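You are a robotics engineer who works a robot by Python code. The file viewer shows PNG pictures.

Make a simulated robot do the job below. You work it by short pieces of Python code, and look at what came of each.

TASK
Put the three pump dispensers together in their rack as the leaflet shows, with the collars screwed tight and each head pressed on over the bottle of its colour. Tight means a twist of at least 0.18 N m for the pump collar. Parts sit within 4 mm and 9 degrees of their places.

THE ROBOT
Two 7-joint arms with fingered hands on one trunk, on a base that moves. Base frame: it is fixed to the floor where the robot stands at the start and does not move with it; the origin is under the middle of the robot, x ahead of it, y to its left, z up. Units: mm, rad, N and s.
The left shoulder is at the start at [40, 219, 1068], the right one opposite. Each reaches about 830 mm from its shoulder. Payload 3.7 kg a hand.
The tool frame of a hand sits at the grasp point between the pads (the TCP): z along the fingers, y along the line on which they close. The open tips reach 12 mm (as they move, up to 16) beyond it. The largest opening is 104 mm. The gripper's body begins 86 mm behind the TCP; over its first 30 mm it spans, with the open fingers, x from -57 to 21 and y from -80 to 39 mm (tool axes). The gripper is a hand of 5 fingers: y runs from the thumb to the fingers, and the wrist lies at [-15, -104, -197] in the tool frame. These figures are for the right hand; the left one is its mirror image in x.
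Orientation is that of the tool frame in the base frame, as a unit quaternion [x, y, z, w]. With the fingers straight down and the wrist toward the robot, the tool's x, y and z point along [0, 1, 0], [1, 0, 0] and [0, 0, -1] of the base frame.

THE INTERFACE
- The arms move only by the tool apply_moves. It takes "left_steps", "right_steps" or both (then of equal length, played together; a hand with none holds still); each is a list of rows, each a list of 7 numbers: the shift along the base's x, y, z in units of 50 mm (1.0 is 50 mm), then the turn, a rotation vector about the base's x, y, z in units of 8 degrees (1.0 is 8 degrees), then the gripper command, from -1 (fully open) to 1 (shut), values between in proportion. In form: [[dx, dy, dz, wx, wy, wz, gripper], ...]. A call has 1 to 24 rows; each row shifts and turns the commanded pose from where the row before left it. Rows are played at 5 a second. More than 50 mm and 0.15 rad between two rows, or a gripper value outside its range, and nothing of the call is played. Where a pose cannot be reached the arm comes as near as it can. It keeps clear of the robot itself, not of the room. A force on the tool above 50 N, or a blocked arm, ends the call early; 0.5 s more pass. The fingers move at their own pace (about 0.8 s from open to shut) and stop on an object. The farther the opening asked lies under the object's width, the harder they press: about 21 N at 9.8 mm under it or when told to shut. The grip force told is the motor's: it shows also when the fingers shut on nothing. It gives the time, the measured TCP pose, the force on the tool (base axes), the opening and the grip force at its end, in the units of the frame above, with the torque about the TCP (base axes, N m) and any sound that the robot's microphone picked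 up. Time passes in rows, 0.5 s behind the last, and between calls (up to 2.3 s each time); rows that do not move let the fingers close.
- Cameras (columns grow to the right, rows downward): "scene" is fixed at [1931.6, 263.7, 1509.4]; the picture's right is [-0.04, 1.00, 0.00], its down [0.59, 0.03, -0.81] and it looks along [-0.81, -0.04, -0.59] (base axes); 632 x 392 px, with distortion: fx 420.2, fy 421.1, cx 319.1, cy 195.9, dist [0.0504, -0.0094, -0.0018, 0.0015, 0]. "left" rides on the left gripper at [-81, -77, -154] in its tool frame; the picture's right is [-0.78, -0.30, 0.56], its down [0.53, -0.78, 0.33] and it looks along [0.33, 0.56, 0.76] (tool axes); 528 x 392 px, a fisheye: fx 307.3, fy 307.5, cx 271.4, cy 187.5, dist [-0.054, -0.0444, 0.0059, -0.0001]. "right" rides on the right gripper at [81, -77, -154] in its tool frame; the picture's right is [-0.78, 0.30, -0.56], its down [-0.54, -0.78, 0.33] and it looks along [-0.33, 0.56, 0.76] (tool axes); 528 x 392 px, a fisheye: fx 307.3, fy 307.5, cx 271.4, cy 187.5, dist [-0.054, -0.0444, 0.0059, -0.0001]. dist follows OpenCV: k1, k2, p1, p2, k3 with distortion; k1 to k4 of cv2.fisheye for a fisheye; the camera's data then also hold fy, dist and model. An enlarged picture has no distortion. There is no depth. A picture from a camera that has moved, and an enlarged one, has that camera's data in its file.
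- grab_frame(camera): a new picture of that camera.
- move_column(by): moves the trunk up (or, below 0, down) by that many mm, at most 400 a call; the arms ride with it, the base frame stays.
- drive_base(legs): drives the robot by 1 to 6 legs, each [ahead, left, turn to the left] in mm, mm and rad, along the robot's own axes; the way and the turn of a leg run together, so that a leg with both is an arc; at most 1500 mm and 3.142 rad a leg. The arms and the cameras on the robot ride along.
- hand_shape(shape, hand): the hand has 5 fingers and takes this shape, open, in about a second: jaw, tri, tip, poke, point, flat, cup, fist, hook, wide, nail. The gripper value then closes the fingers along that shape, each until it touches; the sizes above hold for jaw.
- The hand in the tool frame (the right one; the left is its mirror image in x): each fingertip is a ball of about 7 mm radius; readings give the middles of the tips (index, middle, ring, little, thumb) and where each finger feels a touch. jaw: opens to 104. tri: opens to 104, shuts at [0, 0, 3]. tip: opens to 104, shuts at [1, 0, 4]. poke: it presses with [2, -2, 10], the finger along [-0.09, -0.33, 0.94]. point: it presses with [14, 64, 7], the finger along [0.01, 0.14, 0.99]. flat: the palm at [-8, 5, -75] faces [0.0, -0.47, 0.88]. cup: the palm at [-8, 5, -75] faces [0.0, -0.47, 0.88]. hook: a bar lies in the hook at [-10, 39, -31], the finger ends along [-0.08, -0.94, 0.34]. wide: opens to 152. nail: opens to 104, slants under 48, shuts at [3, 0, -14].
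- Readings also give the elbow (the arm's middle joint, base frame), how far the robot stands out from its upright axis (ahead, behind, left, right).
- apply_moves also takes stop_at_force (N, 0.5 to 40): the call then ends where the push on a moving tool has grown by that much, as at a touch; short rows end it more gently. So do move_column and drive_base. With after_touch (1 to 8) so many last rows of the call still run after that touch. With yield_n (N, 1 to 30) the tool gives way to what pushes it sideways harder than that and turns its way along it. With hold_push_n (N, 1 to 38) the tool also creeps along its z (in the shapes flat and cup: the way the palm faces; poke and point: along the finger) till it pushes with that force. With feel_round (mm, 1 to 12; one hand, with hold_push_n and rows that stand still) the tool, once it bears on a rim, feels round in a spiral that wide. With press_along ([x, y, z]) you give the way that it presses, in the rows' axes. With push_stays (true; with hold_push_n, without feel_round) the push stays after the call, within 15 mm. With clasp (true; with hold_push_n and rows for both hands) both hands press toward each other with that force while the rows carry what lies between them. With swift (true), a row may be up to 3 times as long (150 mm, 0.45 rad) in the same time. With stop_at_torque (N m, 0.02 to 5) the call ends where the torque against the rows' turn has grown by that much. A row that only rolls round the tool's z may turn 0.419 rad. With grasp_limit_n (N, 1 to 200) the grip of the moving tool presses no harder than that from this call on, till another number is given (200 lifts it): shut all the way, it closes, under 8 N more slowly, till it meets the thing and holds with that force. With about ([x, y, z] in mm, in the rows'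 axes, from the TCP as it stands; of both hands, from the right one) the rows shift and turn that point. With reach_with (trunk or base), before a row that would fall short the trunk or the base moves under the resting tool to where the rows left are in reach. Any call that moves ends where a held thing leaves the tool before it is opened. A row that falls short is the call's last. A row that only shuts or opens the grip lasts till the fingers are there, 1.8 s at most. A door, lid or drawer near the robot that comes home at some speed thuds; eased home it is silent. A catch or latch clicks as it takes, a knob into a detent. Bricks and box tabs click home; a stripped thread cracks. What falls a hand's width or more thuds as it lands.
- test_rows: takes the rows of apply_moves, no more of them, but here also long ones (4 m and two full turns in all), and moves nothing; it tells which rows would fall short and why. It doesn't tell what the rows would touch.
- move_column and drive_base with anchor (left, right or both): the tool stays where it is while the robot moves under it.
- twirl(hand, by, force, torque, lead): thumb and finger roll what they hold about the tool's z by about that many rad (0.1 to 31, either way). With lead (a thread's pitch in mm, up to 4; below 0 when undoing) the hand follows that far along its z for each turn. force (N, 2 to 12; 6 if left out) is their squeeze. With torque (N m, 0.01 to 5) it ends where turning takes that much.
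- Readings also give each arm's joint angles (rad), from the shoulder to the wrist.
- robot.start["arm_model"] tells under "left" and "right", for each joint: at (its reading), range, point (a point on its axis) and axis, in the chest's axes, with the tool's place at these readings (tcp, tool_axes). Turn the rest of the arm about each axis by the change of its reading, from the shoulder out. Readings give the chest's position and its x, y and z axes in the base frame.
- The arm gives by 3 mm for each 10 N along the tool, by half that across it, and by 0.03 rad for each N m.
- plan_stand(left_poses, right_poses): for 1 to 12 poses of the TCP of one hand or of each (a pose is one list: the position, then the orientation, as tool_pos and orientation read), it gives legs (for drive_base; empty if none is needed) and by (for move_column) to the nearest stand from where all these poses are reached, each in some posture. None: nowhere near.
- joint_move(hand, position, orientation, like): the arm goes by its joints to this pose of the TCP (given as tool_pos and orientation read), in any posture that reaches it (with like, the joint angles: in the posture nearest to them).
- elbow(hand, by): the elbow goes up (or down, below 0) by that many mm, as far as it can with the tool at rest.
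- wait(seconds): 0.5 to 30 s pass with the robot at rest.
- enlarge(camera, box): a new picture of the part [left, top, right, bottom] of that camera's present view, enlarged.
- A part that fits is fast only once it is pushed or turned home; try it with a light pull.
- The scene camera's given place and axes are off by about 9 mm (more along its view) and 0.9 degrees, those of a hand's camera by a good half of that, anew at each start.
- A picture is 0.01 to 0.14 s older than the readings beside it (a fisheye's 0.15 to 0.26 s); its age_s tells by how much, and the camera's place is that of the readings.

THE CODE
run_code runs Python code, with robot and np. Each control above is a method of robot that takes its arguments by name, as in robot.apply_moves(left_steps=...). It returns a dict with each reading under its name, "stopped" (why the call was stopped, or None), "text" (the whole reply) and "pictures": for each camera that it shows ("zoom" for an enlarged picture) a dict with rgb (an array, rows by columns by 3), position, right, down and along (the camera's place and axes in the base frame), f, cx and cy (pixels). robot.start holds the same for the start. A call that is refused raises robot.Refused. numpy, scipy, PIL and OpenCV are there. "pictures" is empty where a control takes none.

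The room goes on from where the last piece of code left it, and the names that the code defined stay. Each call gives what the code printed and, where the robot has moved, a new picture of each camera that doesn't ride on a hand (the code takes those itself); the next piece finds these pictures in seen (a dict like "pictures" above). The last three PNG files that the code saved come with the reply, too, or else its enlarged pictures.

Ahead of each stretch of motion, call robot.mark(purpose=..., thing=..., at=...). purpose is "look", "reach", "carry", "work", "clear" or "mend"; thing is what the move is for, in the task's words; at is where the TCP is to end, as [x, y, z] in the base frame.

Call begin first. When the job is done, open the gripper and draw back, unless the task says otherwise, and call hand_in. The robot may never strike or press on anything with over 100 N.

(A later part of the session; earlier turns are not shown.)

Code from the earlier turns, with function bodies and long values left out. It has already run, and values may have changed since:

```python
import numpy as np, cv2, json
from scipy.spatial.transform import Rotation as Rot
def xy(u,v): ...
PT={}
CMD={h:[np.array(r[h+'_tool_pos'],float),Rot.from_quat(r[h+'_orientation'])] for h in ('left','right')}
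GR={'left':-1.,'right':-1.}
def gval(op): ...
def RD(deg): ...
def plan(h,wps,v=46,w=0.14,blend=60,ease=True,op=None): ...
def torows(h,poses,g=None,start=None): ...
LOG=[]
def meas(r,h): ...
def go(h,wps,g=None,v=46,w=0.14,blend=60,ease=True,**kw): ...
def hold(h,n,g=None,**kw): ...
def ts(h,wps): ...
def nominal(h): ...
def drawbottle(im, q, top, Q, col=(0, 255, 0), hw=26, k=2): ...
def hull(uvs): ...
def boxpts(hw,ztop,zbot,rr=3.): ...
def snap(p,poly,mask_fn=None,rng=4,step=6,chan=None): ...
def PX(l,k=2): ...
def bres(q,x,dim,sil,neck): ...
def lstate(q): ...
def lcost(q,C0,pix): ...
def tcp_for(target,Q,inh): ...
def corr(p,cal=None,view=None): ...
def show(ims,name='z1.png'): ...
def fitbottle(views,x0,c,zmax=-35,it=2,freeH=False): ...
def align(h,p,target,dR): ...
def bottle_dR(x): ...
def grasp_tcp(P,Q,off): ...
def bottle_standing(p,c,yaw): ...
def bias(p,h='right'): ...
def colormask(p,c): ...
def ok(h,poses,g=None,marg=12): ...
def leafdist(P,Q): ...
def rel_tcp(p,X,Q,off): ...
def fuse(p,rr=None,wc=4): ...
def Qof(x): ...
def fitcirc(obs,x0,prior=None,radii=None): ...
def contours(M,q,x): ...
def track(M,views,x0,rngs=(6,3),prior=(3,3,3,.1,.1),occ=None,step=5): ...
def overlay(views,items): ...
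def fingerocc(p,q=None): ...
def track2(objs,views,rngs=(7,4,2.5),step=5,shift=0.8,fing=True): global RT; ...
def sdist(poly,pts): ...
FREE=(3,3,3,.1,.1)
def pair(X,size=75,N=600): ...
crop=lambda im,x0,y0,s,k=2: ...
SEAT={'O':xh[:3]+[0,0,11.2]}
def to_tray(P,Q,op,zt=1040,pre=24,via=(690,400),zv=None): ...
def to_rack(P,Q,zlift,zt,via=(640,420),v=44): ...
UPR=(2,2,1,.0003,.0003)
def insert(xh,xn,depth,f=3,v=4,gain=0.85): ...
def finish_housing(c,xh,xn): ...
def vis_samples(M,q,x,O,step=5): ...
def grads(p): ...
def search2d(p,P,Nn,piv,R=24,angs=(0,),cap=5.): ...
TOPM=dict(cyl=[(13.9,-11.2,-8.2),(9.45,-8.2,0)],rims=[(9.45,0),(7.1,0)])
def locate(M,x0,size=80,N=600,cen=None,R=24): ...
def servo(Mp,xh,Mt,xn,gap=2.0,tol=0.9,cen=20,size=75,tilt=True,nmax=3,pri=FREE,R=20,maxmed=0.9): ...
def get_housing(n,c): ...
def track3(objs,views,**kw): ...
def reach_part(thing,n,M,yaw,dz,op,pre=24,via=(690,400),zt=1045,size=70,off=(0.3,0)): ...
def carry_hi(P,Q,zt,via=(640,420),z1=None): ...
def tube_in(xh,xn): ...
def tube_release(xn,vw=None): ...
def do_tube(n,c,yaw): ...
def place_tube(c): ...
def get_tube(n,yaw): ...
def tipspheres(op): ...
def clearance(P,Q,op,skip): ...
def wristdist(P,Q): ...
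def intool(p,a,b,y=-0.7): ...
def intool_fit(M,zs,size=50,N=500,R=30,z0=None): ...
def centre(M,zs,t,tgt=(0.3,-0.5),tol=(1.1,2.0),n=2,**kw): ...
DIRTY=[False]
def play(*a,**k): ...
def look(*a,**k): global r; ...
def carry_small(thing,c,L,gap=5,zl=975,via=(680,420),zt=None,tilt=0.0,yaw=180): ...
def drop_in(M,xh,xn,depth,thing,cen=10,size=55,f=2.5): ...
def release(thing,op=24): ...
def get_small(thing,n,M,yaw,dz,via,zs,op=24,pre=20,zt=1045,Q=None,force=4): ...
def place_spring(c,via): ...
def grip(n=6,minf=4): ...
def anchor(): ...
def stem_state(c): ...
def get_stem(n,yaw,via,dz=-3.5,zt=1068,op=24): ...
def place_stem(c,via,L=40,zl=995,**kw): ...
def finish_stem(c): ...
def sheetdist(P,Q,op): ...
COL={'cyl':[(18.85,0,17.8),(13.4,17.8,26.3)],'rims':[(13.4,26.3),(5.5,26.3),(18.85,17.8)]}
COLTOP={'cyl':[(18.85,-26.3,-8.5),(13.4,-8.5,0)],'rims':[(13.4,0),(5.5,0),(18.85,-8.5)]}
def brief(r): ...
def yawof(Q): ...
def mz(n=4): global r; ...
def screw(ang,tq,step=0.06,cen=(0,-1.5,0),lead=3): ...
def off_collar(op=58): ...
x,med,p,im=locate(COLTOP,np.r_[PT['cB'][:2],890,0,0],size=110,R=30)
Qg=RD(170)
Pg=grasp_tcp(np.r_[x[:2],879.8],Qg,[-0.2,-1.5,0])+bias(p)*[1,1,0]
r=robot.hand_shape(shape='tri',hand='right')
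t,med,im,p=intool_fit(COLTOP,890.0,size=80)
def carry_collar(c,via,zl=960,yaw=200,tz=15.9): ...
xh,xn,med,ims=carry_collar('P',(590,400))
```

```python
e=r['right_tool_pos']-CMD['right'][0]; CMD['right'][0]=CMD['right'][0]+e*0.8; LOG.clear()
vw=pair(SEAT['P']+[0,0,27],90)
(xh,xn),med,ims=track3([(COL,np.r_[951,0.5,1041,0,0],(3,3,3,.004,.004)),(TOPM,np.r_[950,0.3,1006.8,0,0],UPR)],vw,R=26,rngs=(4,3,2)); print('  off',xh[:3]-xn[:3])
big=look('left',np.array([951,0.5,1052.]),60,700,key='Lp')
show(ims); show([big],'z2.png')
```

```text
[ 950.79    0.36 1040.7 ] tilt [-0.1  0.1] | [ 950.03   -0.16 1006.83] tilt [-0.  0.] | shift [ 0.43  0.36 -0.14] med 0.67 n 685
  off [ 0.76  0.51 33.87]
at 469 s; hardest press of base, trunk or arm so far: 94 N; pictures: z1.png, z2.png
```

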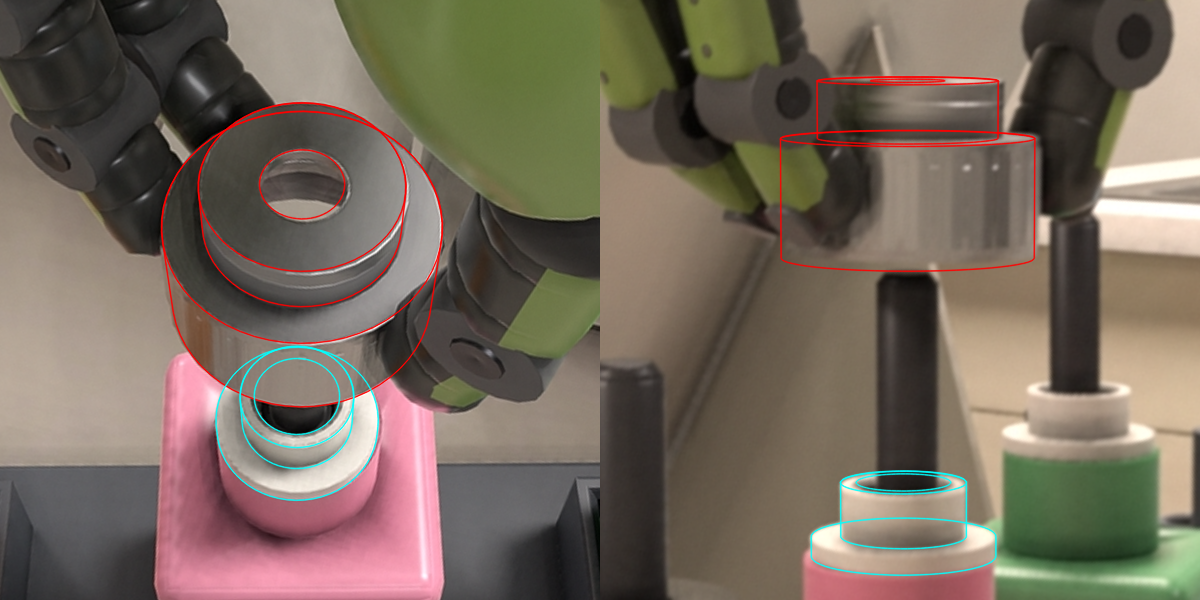

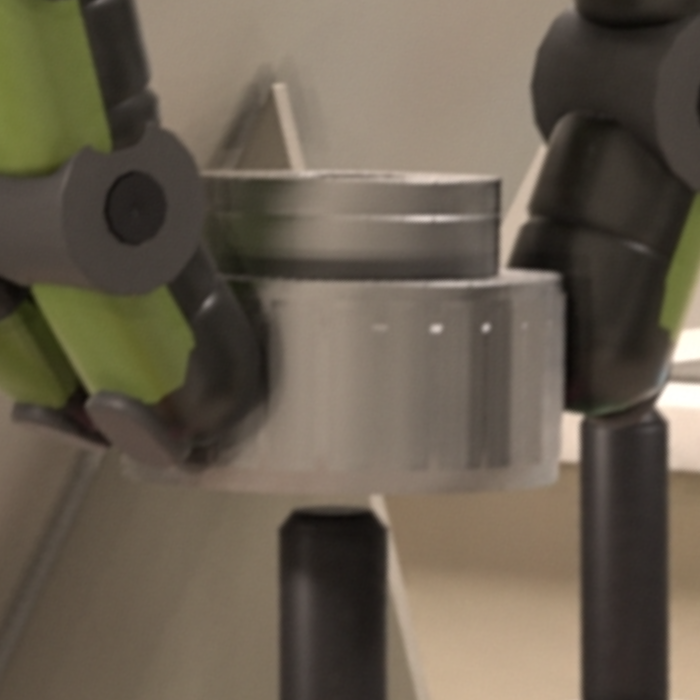

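```python
def lower_collar(c,xh,xn,ex=(0,0)):
    off=xh[:3]-xn[:3]
    Pn=CMD['right'][0]-np.r_[off[:2]*0.9+ex,6]
    go('right',[(Pn,None),(np.r_[Pn[:2],CMD['right'][0][2]-(xh[2]-1016)],None)],v=6,blend=3,ease=False,stop_at_force=2.5)
    vw=pair(SEAT[c]+[0,0,15],80)
    (xh,xn),med,ims=track3([(COL,np.r_[xn[:2],1016,0,0],(3,3,3,.02,.02)),(TOPM,xn,UPR)],vw,R=26); print('  off',xh[:3]-xn[:3])
    return xh,xn,med,ims
xh,xn,med,ims=lower_collar('P',xh,xn); show(ims)
```

```text
[5 rows] t=470.5 pos=[ 948.9   -1.9 1034. ] err=[-0.77 -0.54  1.18] rot_err=[ 4. -1. -4.] F=[-0.6, 0.1, -0.6] M=[-0.04, 0.02, -0.02] gap=28.8 grip=9.7 elbow=[1280.  173. 1110.]
  [ 948.98   -0.61 1017.35] tilt [-1.7  1.5] | [ 950.28    0.66 1006.76] tilt [-0.  0.] | shift [0.   0.29 0.48] med 0.51 n 718
  off [-1.3  -1.28 10.58]
at 471 s; hardest press of base, trunk or arm so far: 94 N; pictures: scene, z1.png
```

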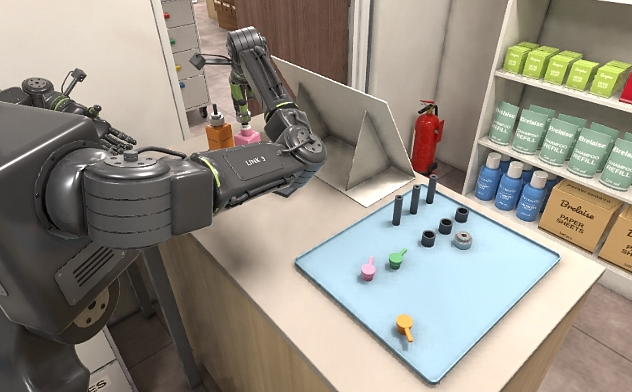

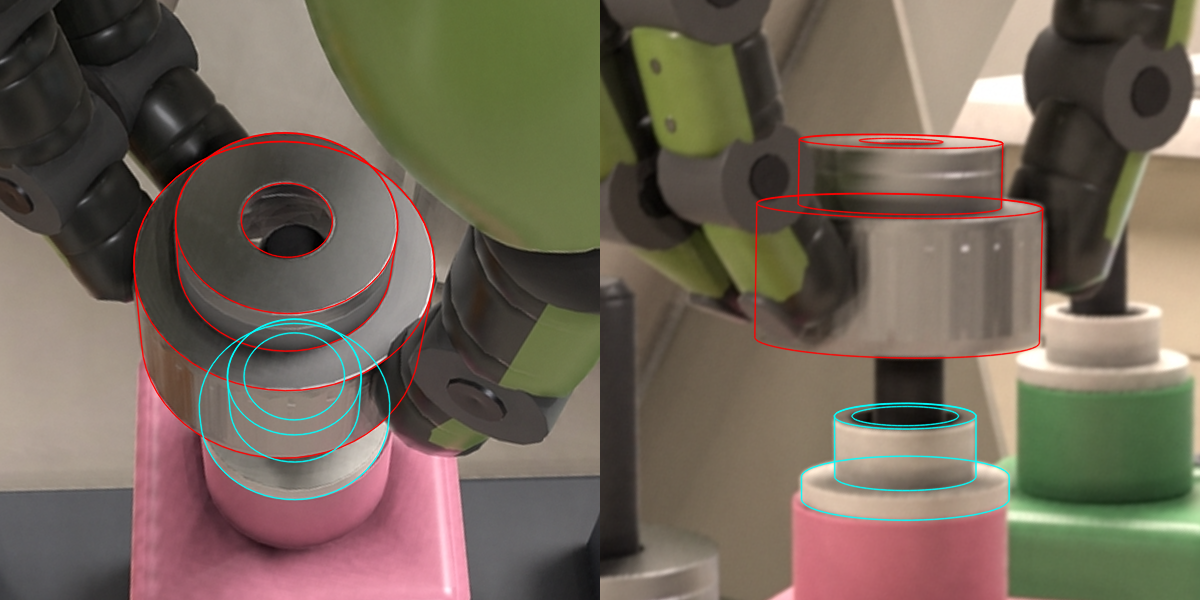

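```python
def seat_collar(c,xh,xn,k=0.75):
    dR=Rot.from_rotvec(-k*np.r_[xh[3:],0])
    Pn,Qn=align('right',xh[:3],np.r_[xh[:2]+(xn[:2]-xh[:2])*0.8,xh[2]-1],dR)
    z0=CMD['right'][0][2]
    go('right',[(Pn,Qn),(Pn-[0,0,xh[2]-1-987],None)],v=4,w=0.04,blend=0.1,ease=False,stop_at_force=2.5)
    zb=xh[2]-(z0-CMD['right'][0][2]); print('  bottom at',zb)
    vw=pair(SEAT[c]+[0,0,0],90)
    (x,),med,ims=track3([(COL,np.r_[xn[:2],zb,0,0],(3,3,3,.02,.02))],vw,R=26)
    return x,ims
xc,ims=seat_collar('P',xh,xn); show(ims)
```

```text
[9 rows] t=473.5 pos=[ 950.2    0.7 1006.6] err=[-0.2   1.38  0.  ] rot_err=[ 3. -0. -1.] F=[-0.3, -0.2, 1.3] M=[-0.01, -0.01, 0.03] gap=29.0 grip=10.5 elbow=[1284.  174. 1101.]
    ["stopped in row 9 (right hand): the force on the tool changed by as much as was asked; the commanded pose now lies on the row's line, as far along as the tool got"]
  bottom at 991.1289555334239
  [950.48   0.15 991.25] tilt [-0.3  0.9] | shift [-0.  0.  0.] med 0.66 n 410
at 474 s; hardest press of base, trunk or arm so far: 94 N; pictures: scene, z1.png
```

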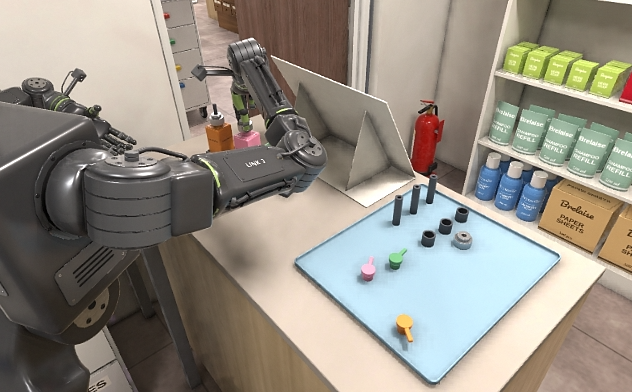

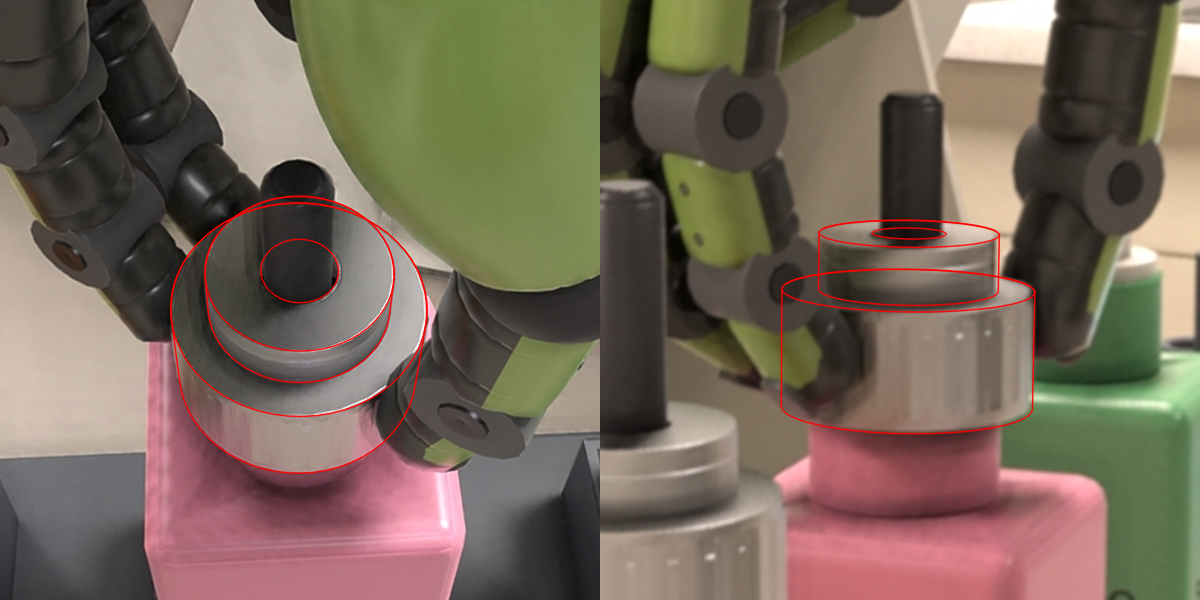

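```python
robot.mark(purpose='work',thing='pump collar',at=(CMD['right'][0]-[0,0,7]).tolist())
screw(np.radians(yawof(CMD['right'][1])-100),0.12,step=0.14,cen=(-0.3,-0.8,0))
vw=pair(SEAT['P']+[0,0,0],90)
print(r['right_mean force'],r['right_joint angles'])
(xc,),med,ims=track3([(COL,np.r_[xc[:2],990.4,0,0],(3,3,3,.02,.02))],vw,R=26); show(ims)
```

```text
[13 rows] t=477.1 pos=[ 949.6    0.2 1004.5] err=[-1.01 -0.41 -1.27] rot_err=[ 5. -3.  2.] F=[-1.4, -0.5, 3.3] M=[-0.04, -0.01, 0.05] gap=28.7 grip=10.4 elbow=[1224.   66. 1168.]
   turned 99.9 tips [[8.5, 19.3, 4.4], [-9.2, 20.3, 4.2]] [0.4, -25.2, 3.6] touch [[6.9, 16.0, 2.5], [-6.8, 16.0, 2.6], None, None, [-1.7, -20.1, 3.1]]
[-0.3, -0.83, 3.26] [1.471, -0.026, -1.307, 0.925, 0.737, -1.977, 1.869]
  [951.19  -0.11 990.17] tilt [-0.9  0.2] | shift [-0.  0.  0.] med 0.67 n 273
at 478 s; hardest press of base, trunk or arm so far: 94 N; pictures: scene, z1.png
```

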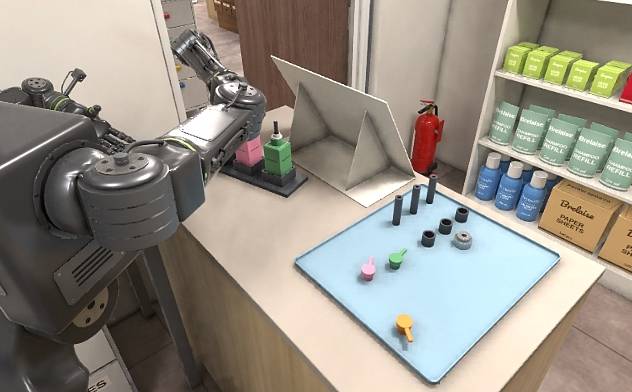

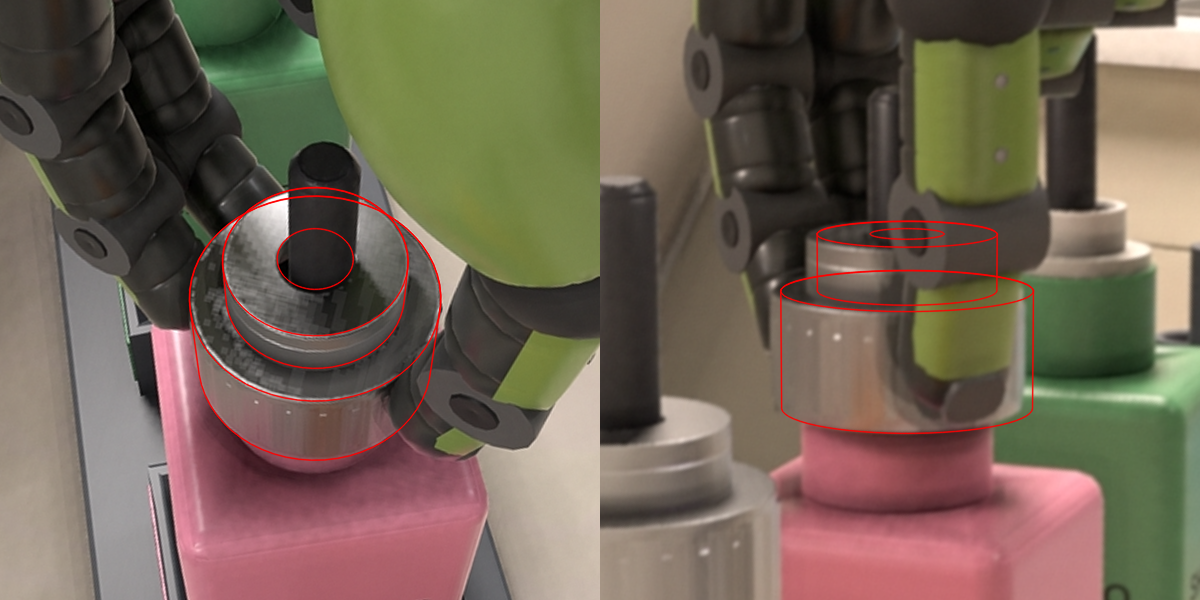

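```python
def back(y1,op=56,C=None):
    """open and roll the hand back to heading y1, upright, about its own axis"""
    P,Q=CMD['right']; y0=yawof(Q)
    P=P.copy() if C is None else np.array(C,float)
    hold('right',1,g=gval(op),quiet=True)
    A=np.radians(y1-y0); k=np.r_[0.4,0.8,np.ones(max(0,int(np.ceil((A-0.3*2.3)/0.3)))),0.75,0.35]; a=np.cumsum(k)/k.sum()*A
    poses=[(P,RD(y0+np.degrees(s))) for s in a]
    rows=torows('right',poses,gval(op))
    for w in rows[1:]: w[:5]=[0,0,0,0,0]
    global r
    r=robot.apply_moves(right_steps=rows,stop_at_force=8) if False else robot.apply_moves(right_steps=rows)
    DIRTY[0]=True; CMD['right']=[P,RD(y1)]; GR['right']=gval(op)
    p,q=meas(r,'right'); print('   back',len(rows),'rows, err',p-P,'yaw',round(yawof(q),1),'F',r['right_contact_force'],r['stopped'])
    assert not r['stopped'] and abs(yawof(q)-y1)<3
Cc=np.r_[950.3,0.3,1005.5]
back(243,C=Cc)
t,med,im,p=intool_fit(COLTOP,990.2+26.3,size=80)
show([im,look('left',SEAT['P'],100,500,key='Lp')]); print(r['right_joint angles'],r['right_elbow'])
```

```text
back 11 rows, err [-1.5 -0.1 -0.9] yaw 243.0 F [-0.7, -0.6, 1.0] None
  in tool [ -0.59   0.95 -11.28] med 0.69
[1.415, 0.335, -1.169, 0.986, 1.707, -1.307, -0.801] [1270.5, 173.6, 1149.6]
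at 482 s; hardest press of base, trunk or arm so far: 94 N; pictures: scene, z1.png
```

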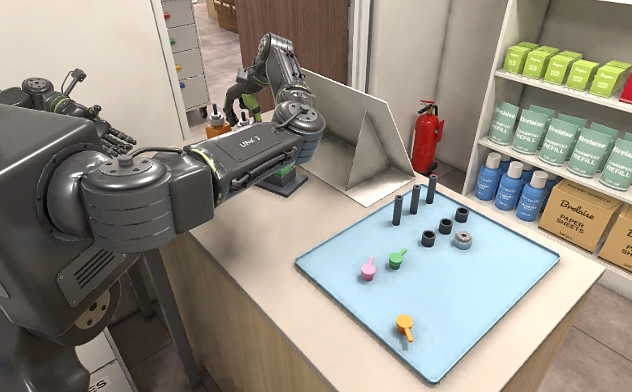

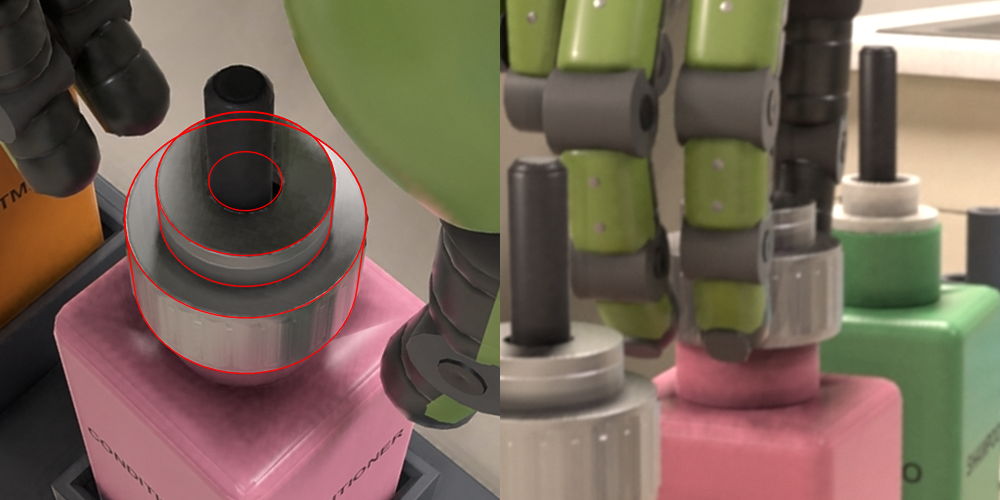

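```python
def stroke(c,y1=105,tq=0.09,n=11):
    hold('right',1,g=1,grasp_limit_n=n,quiet=True)
    if r['right_gripper_force']<6: hold('right',2,g=1,quiet=True)
    T=r.get('right_touch'); assert T and T[4] and (T[0] or T[1]),T
    screw(np.radians(yawof(CMD['right'][1])-y1),tq,step=0.145,cen=(0,0,0))
    return r['stopped']
def colz(c,z):
    vw=pair(SEAT[c]+[0,0,0],90)
    (x,),med,ims=track3([(COL,np.r_[CMD['right'][0][:2],z,0,0],(3,3,3,.02,.02))],vw,R=26); return x,ims
s=stroke('P')
xc,ims=colz('P',989); show(ims)
```

```text
[17 rows] t=487.6 pos=[ 949.9    0.7 1003.3] err=[-0.4   0.4  -1.05] rot_err=[ 0. -2. -1.] F=[-0.8, 0.8, 0.7] M=[0.0, 0.01, 0.01] gap=32.1 grip=8.1 elbow=[1227.   81. 1176.]
   turned 138.1 tips [[9.3, 20.8, 4.1], [-9.1, 20.7, 4.2]] [-0.2, -25.0, 3.2] touch [[7.5, 15.6, 3.8], [-8.4, 15.7, 4.2], None, None, [-0.6, -20.0, 2.0]]
  [950.99   1.02 989.17] tilt [-0.5  0.4] | shift [-0.  0. -0.] med 0.65 n 328
at 488 s; hardest press of base, trunk or arm so far: 94 N; pictures: scene, z1.png
```

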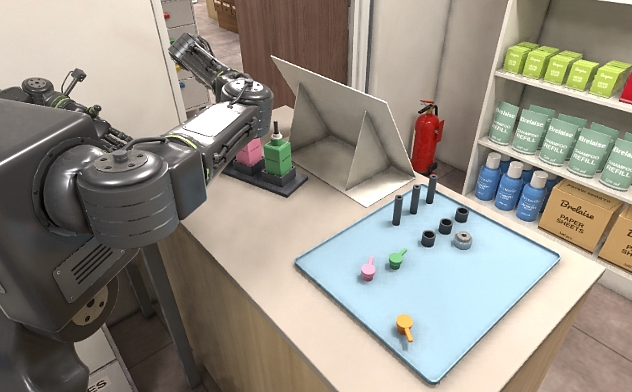

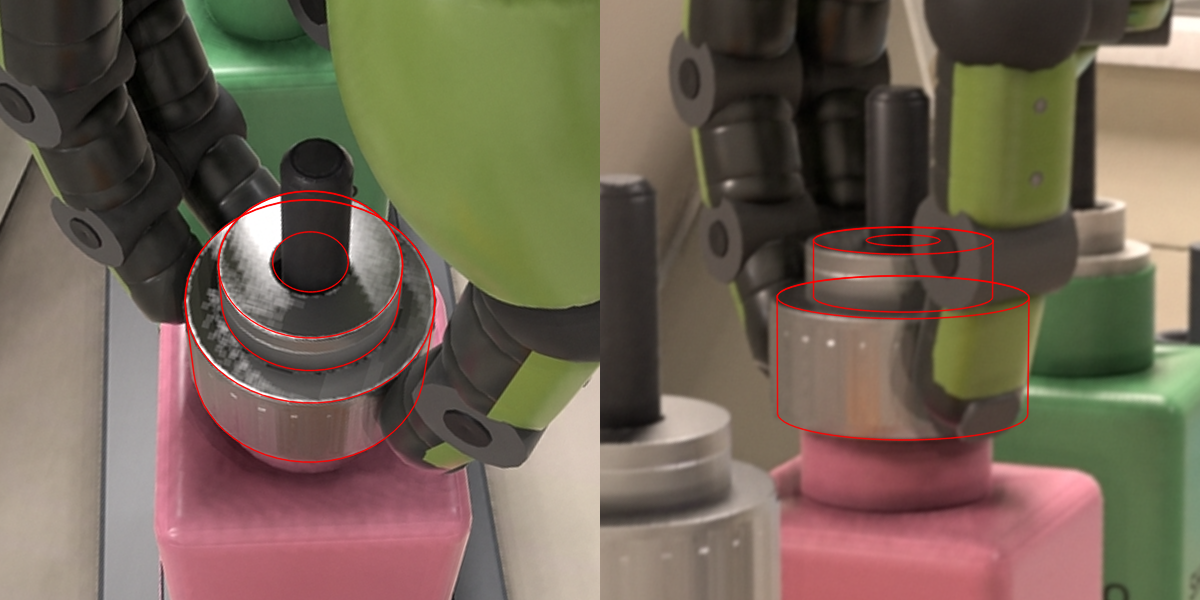

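```python
for i in range(4):
    back(243)
    s=stroke('P')
    if s or np.linalg.norm(r['right_contact_force'])>7: break
xc,ims=colz('P',CMD['right'][0][2]-15); show(ims)
```

```text
back 10 rows, err [-0.4   0.9  -1.45] yaw 243.1 F [-0.1, -0.4, -0.2] None
[17 rows] t=497.7 pos=[ 949.     1.2 1001.7] err=[-1.3  0.9 -1.5] rot_err=[-1. -6. -1.] F=[0.2, -0.1, -0.6] M=[-0.01, 0.01, 0.04] gap=29.2 grip=11.1 elbow=[1229.   78. 1175.]
   turned 138.1 tips [[8.5, 21.1, 4.1], [-9.5, 21.4, 4.2]] [-1.4, -24.2, 3.0] touch [[6.3, 16.8, 4.3], [-6.6, 17.1, 4.7], None, None, [-0.9, -18.7, 2.6]]
   back 10 rows, err [-1.7  0.7 -1.9] yaw 242.8 F [-0.5, 0.9, -0.1] None
[17 rows] t=507.1 pos=[949.3   1.  999.8] err=[-1.    0.7  -2.25] rot_err=[ 6. -1. -3.] F=[0.2, 0.7, 1.3] M=[0.03, -0.02, 0.05] gap=28.8 grip=10.7 elbow=[1230.   81. 1180.]
   turned 137.9 tips [[9.0, 20.5, 3.8], [-8.5, 20.1, 3.2]] [-1.3, -23.5, 3.4] touch [[7.1, 17.1, 4.0], [-6.5, 15.7, 3.8], None, None, [-1.4, -18.3, 2.6]]
   back 10 rows, err [-0.6   0.5  -2.85] yaw 243.3 F [-0.4, 0.3, 0.7] None
[17 rows] t=516.3 pos=[950.1   0.9 998.8] err=[-0.2  0.6 -2.1] rot_err=[ 3. -8. -1.] F=[0.6, -0.5, 0.8] M=[0.02, -0.04, 0.04] gap=29.1 grip=11.7 elbow=[1225.   81. 1184.]
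   turned 138.1 tips [[9.3, 20.1, 3.5], [-8.8, 19.5, 3.5]] [0.5, -25.0, 3.0] touch [[9.0, 15.1, 4.2], [-5.7, 14.4, 3.8], None, None, [2.2, -19.4, 2.5]]
   back 10 rows, err [-0.1 -0.3 -2.9] yaw 243.2 F [-0.8, 0.4, -1.1] None
[17 rows] t=525.6 pos=[949.3  -0.2 997.3] err=[-1.   -0.5  -2.45] rot_err=[  1. -10.  -3.] F=[0.2, 0.5, 0.9] M=[0.05, 0.0, 0.07] gap=29.2 grip=10.9 elbow=[1232.   78. 1182.]
   turned 138.1 tips [[8.3, 21.3, 3.3], [-9.1, 20.0, 3.8]] [0.4, -24.0, 2.9] touch [[5.9, 17.1, 4.4], [-6.8, 15.7, 4.3], None, None, [0.1, -18.7, 3.2]]
  [950.49   1.63 984.6 ] tilt [-0.7  0.5] | shift [-0. -0. -0.] med 0.78 n 302
at 526 s; hardest press of base, trunk or arm so far: 94 N; pictures: scene, z1.png
```

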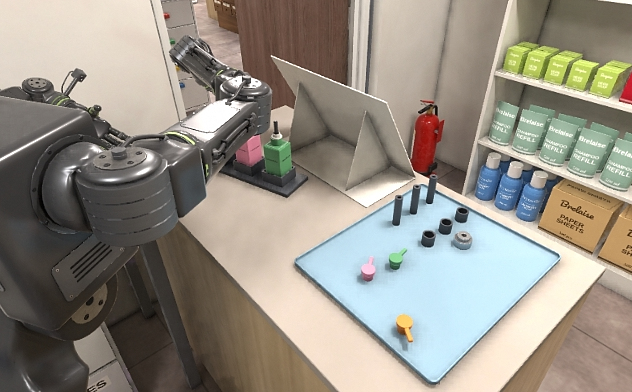

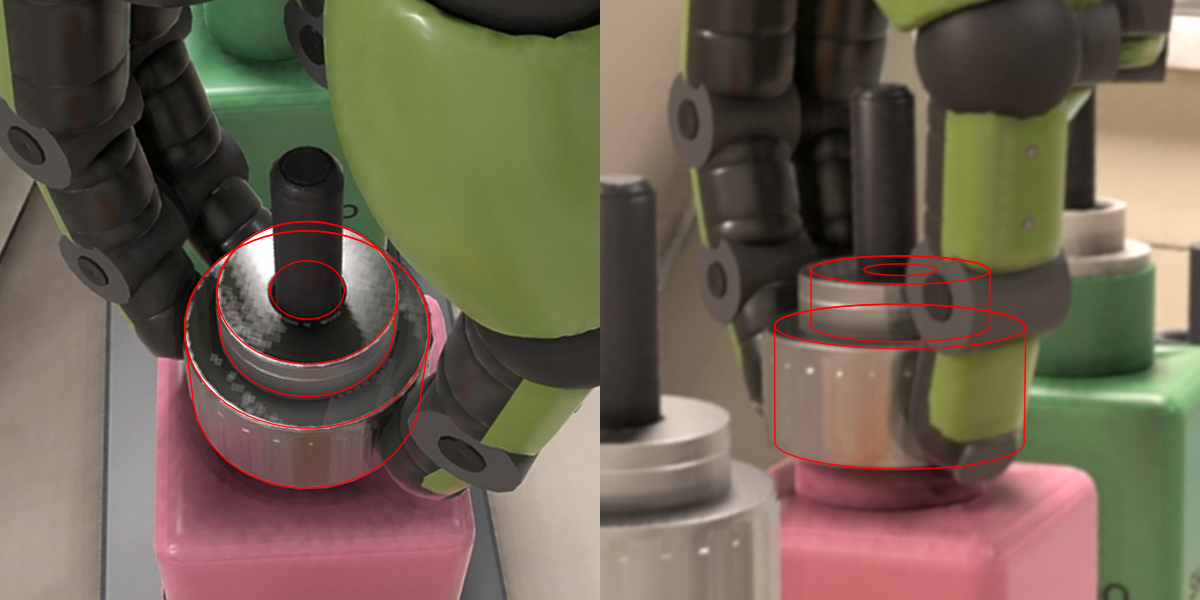

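```python
back(215,C=CMD['right'][0]+[0.5,0,1.5])
hold('right',1,g=1,grasp_limit_n=12,quiet=True)
print(r['right_gripper_force'],r['right_moment'],r['right_touch'])
screw(1.7,0.24,step=0.071,cen=(0,0,0))
print(mz(2))
xc,ims=colz('P',984.3); show(ims)
```

```text
back 9 rows, err [-0.5   0.7  -2.75] yaw 215.0 F [-0.2, 1.3, 0.2] None
11.7 [0.0, 0.02, 0.02] [[7.2, 16.2, 3.6], [-7.2, 14.3, 3.9], None, None, [1.7, -19.4, 3.6]]
[24 rows] t=536.7 pos=[950.9   0.6 997.1] err=[ 0.1   0.3  -3.34] rot_err=[ 3. -5. -1.] F=[-0.2, -0.2, 0.2] M=[0.05, 0.05, 0.06] gap=28.5 grip=12.0 elbow=[1235.  106. 1182.]
   turned 97.3 tips [[9.2, 20.0, 4.0], [-9.5, 19.6, 3.9]] [-1.2, -24.0, 2.7] touch [[8.0, 16.1, 4.7], [-7.2, 14.6, 3.9], None, None, [0.6, -18.3, 2.5]]
[ 0.04  0.01  0.07 -0.32  0.54  0.2 ]
  [951.32   1.2  984.91] tilt [-0.2  0.5] | shift [-0.  0.  0.] med 0.74 n 367
at 538 s; hardest press of base, trunk or arm so far: 94 N; pictures: scene, z1.png
```

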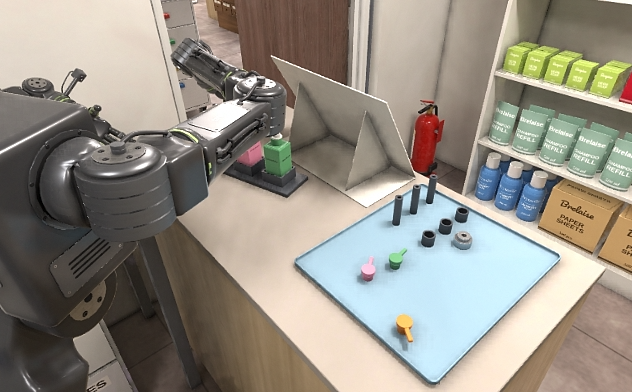

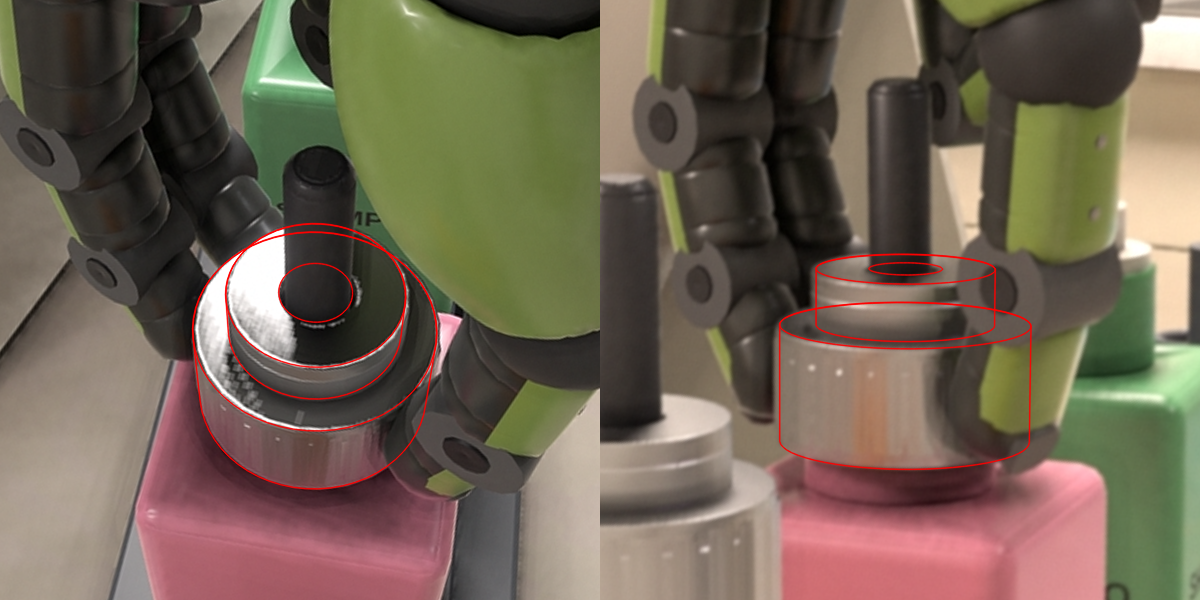

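```python
back(215)
hold('right',1,g=1,grasp_limit_n=12,quiet=True)
print(r['right_gripper_force'],r['right_moment'],r['right_touch'])
screw(1.7,0.24,step=0.071,cen=(0,0,0))
print(mz(2))
xc,ims=colz('P',984.0); show(ims)
```

```text
back 8 rows, err [-0.1  -0.5  -1.64] yaw 215.0 F [-0.3, 0.0, 0.1] None
12.1 [-0.06, 0.03, 0.03] [[7.3, 15.5, 4.7], [-8.2, 16.0, 4.1], None, None, [-1.3, -18.2, 3.4]]
[24 rows] t=546.0 pos=[949.5   1.2 998.1] err=[0. 0. 0.] rot_err=[0. 0. 0.] F=[-0.3, -1.0, 0.2] M=[-0.02, -0.01, 0.24] gap=28.3 grip=12.2 elbow=[1289.  208. 1178.]
    ['stopped in row 8 (right hand): the torque grew by the amount asked; the commanded pose is now the measured one']
   turned 29.6 tips [[9.8, 19.6, 3.8], [-9.2, 20.5, 4.5]] [-1.2, -24.0, 3.1] touch [[6.8, 15.0, 4.2], [-8.3, 16.6, 2.9], None, None, [-0.9, -19.3, 2.8]]
[-0.02  0.01  0.3  -0.76 -0.6   0.22]
  [949.9    2.28 984.55] tilt [-1.1  0.8] | shift [0. 0. 0.] med 0.76 n 407
at 547 s; hardest press of base, trunk or arm so far: 94 N; pictures: scene, z1.png
```

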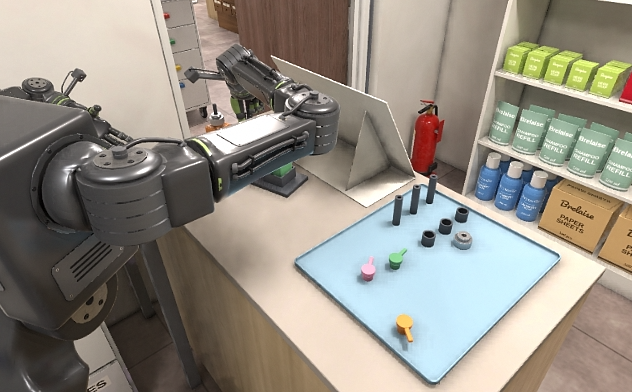

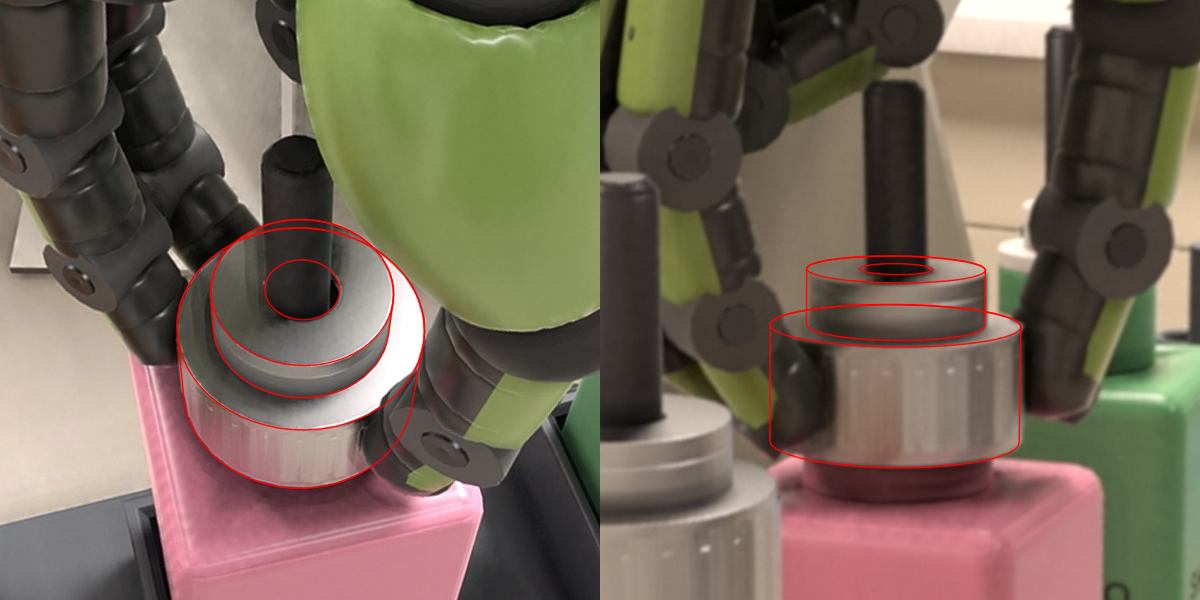

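```python
p=CMD['right'][0]
robot.mark(purpose='clear',thing='pump collar',at=[p[0],p[1],1066])
hold('right',1,g=gval(56),quiet=True)
Pg,Qg,med,im,x=reach_part('pump collar','cC',COLTOP,145,-10.7,56,pre=32,via=(690,400),size=80,zt=1075,off=(-0.2,-1.0))
print(PT['cC'],x,Pg); show([im])
```

```text
leaflet clearance 80
[19 rows] t=552.9 pos=[1227.2  522.3  910.7] err=[ 1.39  1.95 -1.13] rot_err=[-2. -1. -4.] F=[0.3, -0.2, 0.2] M=[0.02, -0.03, 0.02] gap=56.3 grip=0.0 elbow=[1565.  321. 1177.]
  [1225.52  519.72  890.53] tilt [-0.  0.] | shift [0. 0. 0.] med 0.91 n 326
  moved by [-1.22 -0.22] bias [-0.39 -0.55  0.21]
[1226.74  519.94  890.53] [1225.52  519.72  890.53   -0.      0.  ] [1224.2   519.58  879.83]
at 553 s; hardest press of base, trunk or arm so far: 94 N; pictures: scene, z1.png
```

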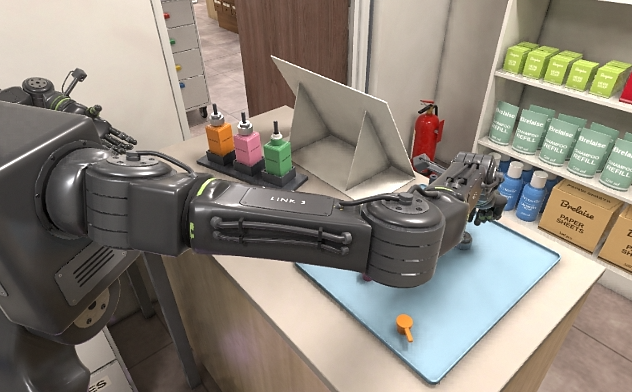

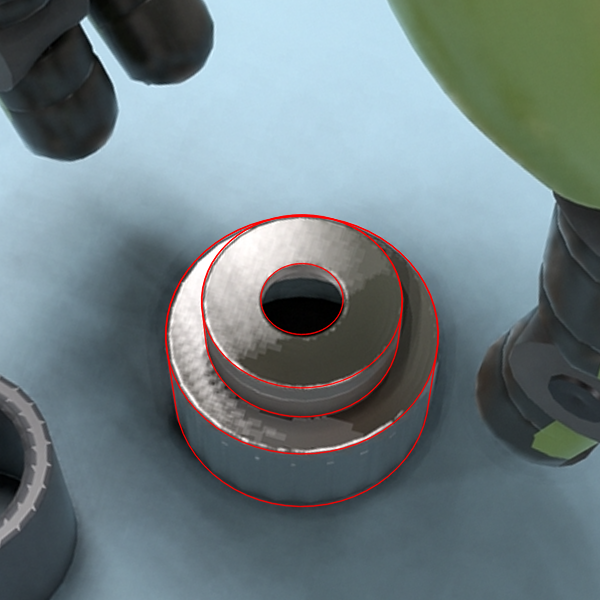

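```python
p=look('right',np.r_[x[:2],885],170,700)
show([p])
print([k for k in PT]); 
for k in PT:
    if np.linalg.norm(PT[k][:2]-x[:2])<110: print(k,PT[k],Qg.inv().apply(PT[k]-Pg))
```

```text
['cA', 'cB', 'cC', 'hG', 'hO', 'hP', 'nG', 'nO', 'nP', 't1', 't2', 't3', 'w1', 'w2', 'w3', 'm1', 'm2', 'm3', 's1', 's2', 's3', 'kO', 'kG', 'kP']
cC [1226.74  519.94  890.53] [ -1.76  -1.87 -10.7 ]
nG [1239.35  612.07  988.43] [ -84.46   40.64 -108.6 ]
w1 [1141.23  535.36  914.12] [ 34.66  77.01 -34.29]
w2 [1184.35  490.88  914.12] [ 46.36  16.18 -34.29]
w3 [1227.55  446.64  914.12] [ 57.82 -44.58 -34.29]
m2 [1196.55  418.87  908.58] [ 98.35 -35.11 -28.76]
s2 [1149.15  445.34  887.93] [103.86  18.89  -8.11]
at 553 s; hardest press of base, trunk or arm so far: 94 N; pictures: z1.png
```

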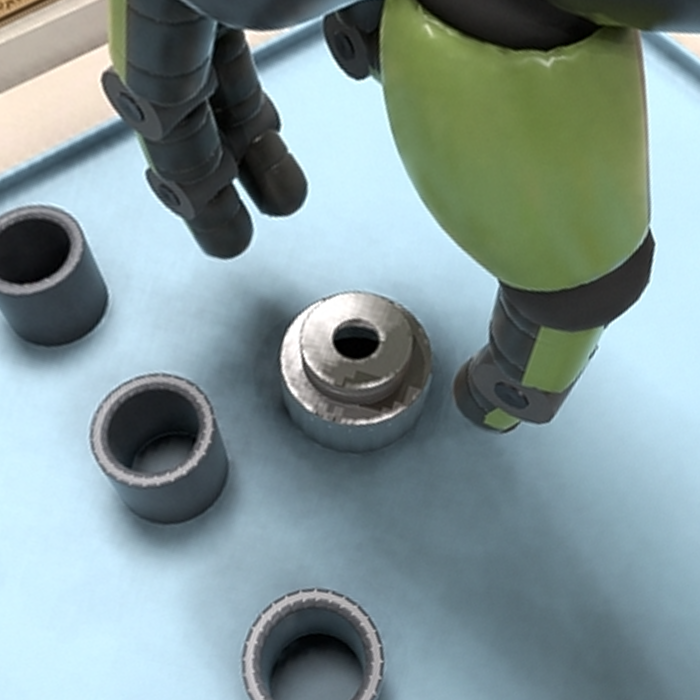

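```python
e=r['right_tool_pos']-CMD['right'][0]
Pg=grasp_tcp(np.r_[x[:2],879.3],Qg,[-0.2,-1.0,0])-e*0.8
go('right',[(Pg,Qg)],v=12)
t,med,im,p=intool_fit(COLTOP,890.0,size=80)
t,im2=centre(COLTOP,890.0,t,tgt=(-0.2,-1.0),size=80,tol=(2.0,2.5))
grip(10,7)
t,med,im3,p=intool_fit(COLTOP,890.0,size=80)
show([im,im3])
```

```text
[5 rows] t=555.3 pos=[1224.5  517.8  880.1] err=[ 0.71 -0.85  0.14] rot_err=[-2. -1. -4.] F=[0.6, -0.1, -0.8] M=[0.01, -0.03, -0.02] gap=56.3 grip=0.0 elbow=[1554.  320. 1168.]
  in tool [-2.9  -1.07 -9.83] med 0.58
  in tool [ -0.21  -0.8  -10.11] med 0.57
   grip 8.2 gap 28.3 tips [9.2, 19.2, 4.4] [1.6, -26.0, 3.4] touch [[6.8, 14.1, 4.3], [-8.3, 15.1, 3.7], None, None, [-0.5, -19.7, 3.1]]
  in tool [ -0.55  -3.01 -10.02] med 0.89
at 559 s; hardest press of base, trunk or arm so far: 94 N; pictures: scene, z1.png
```

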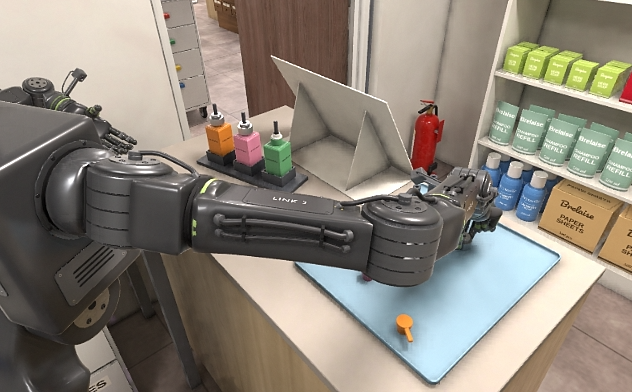

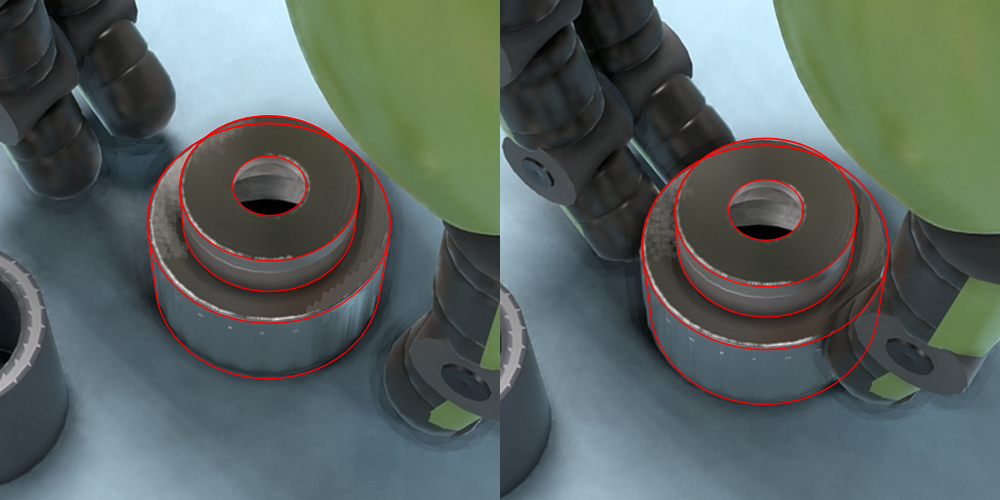

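```python
e=r['right_tool_pos']-CMD['right'][0]; CMD['right'][0]=CMD['right'][0]+e*0.6
xh,xn,med,ims=carry_collar('G',(680,380),zl=985,yaw=200,tz=17.0); print(xh,xn); show(ims); print(r['right_fingertips'],r['right_touch'])
```

```text
leaflet clearance 57
[18 rows] t=563.9 pos=[ 994.9   88.4 1058.2] err=[-2.02 -0.78 -2.03] rot_err=[ -1.  -2. -14.] F=[1.2, 0.3, 0.9] M=[0.02, -0.03, 0.0] gap=25.5 grip=10.1 elbow=[1347.  262. 1184.]
  [ 996.67   91.06 1040.84] tilt [-1.2  0.1] | [ 997.66   89.51 1006.81] tilt [-0.  0.] | shift [-0.54  0.06 -0.46] med 0.59 n 671
  off [-0.98  1.56 34.03]
[ 996.67   91.06 1040.84   -0.02    0.  ] [ 997.66   89.51 1006.81   -0.      0.  ]
[[9.0, 18.4, 4.6], [-10.0, 19.0, 3.8], [-25.0, -4.6, -66.6], [-36.3, -6.4, -70.5], [-1.2, -25.6, 3.2]] [[7.2, 13.4, 3.9], [-8.1, 14.4, 4.2], None, None, [-1.2, -20.8, 2.8]]
at 564 s; hardest press of base, trunk or arm so far: 94 N; pictures: scene, z1.png
```

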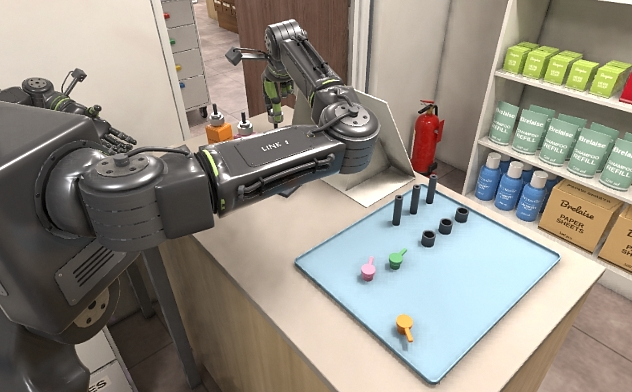

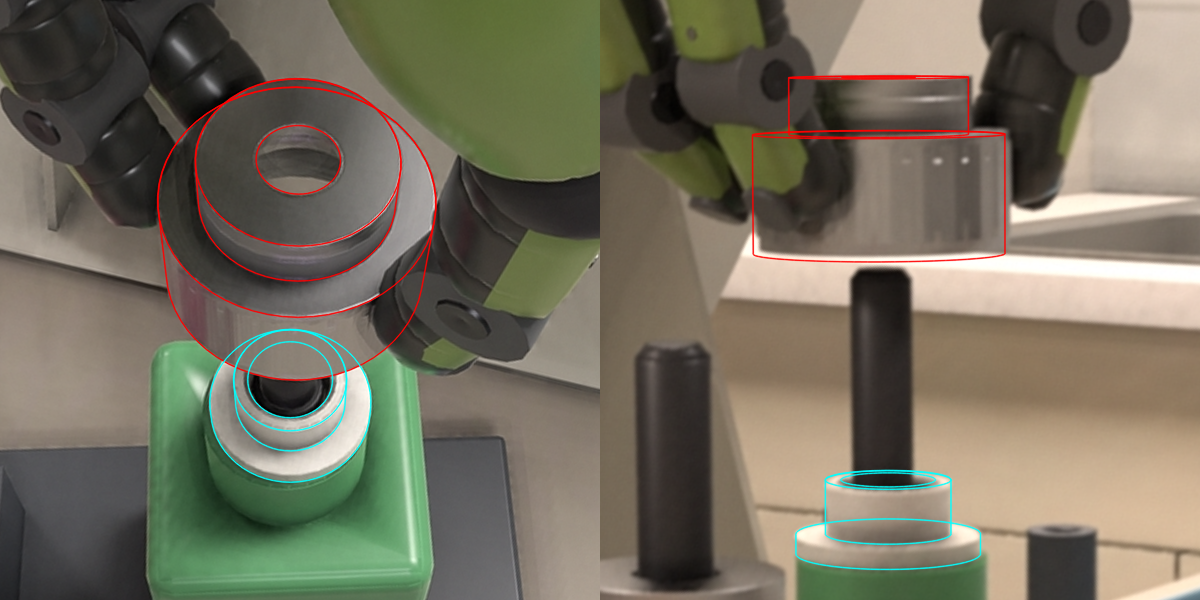

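```python
xh[0]+=0.8
xh,xn,med,ims=lower_collar('G',xh,xn); show(ims)
```

```text
[5 rows] t=565.8 pos=[ 995.6   88.  1036.4] err=[-1.49  0.22  1.01] rot_err=[ -3.  -0. -14.] F=[0.8, 0.7, 0.3] M=[0.01, 0.0, -0.01] gap=26.5 grip=10.2 elbow=[1350.  264. 1177.]
  [ 998.65   89.56 1019.48] tilt [-1.2  1.1] | [ 997.68   89.88 1006.73] tilt [-0.  0.] | shift [0.29 0.44 1.63] med 0.58 n 671
  off [ 0.96 -0.32 12.75]
at 566 s; hardest press of base, trunk or arm so far: 94 N; pictures: scene, z1.png
```

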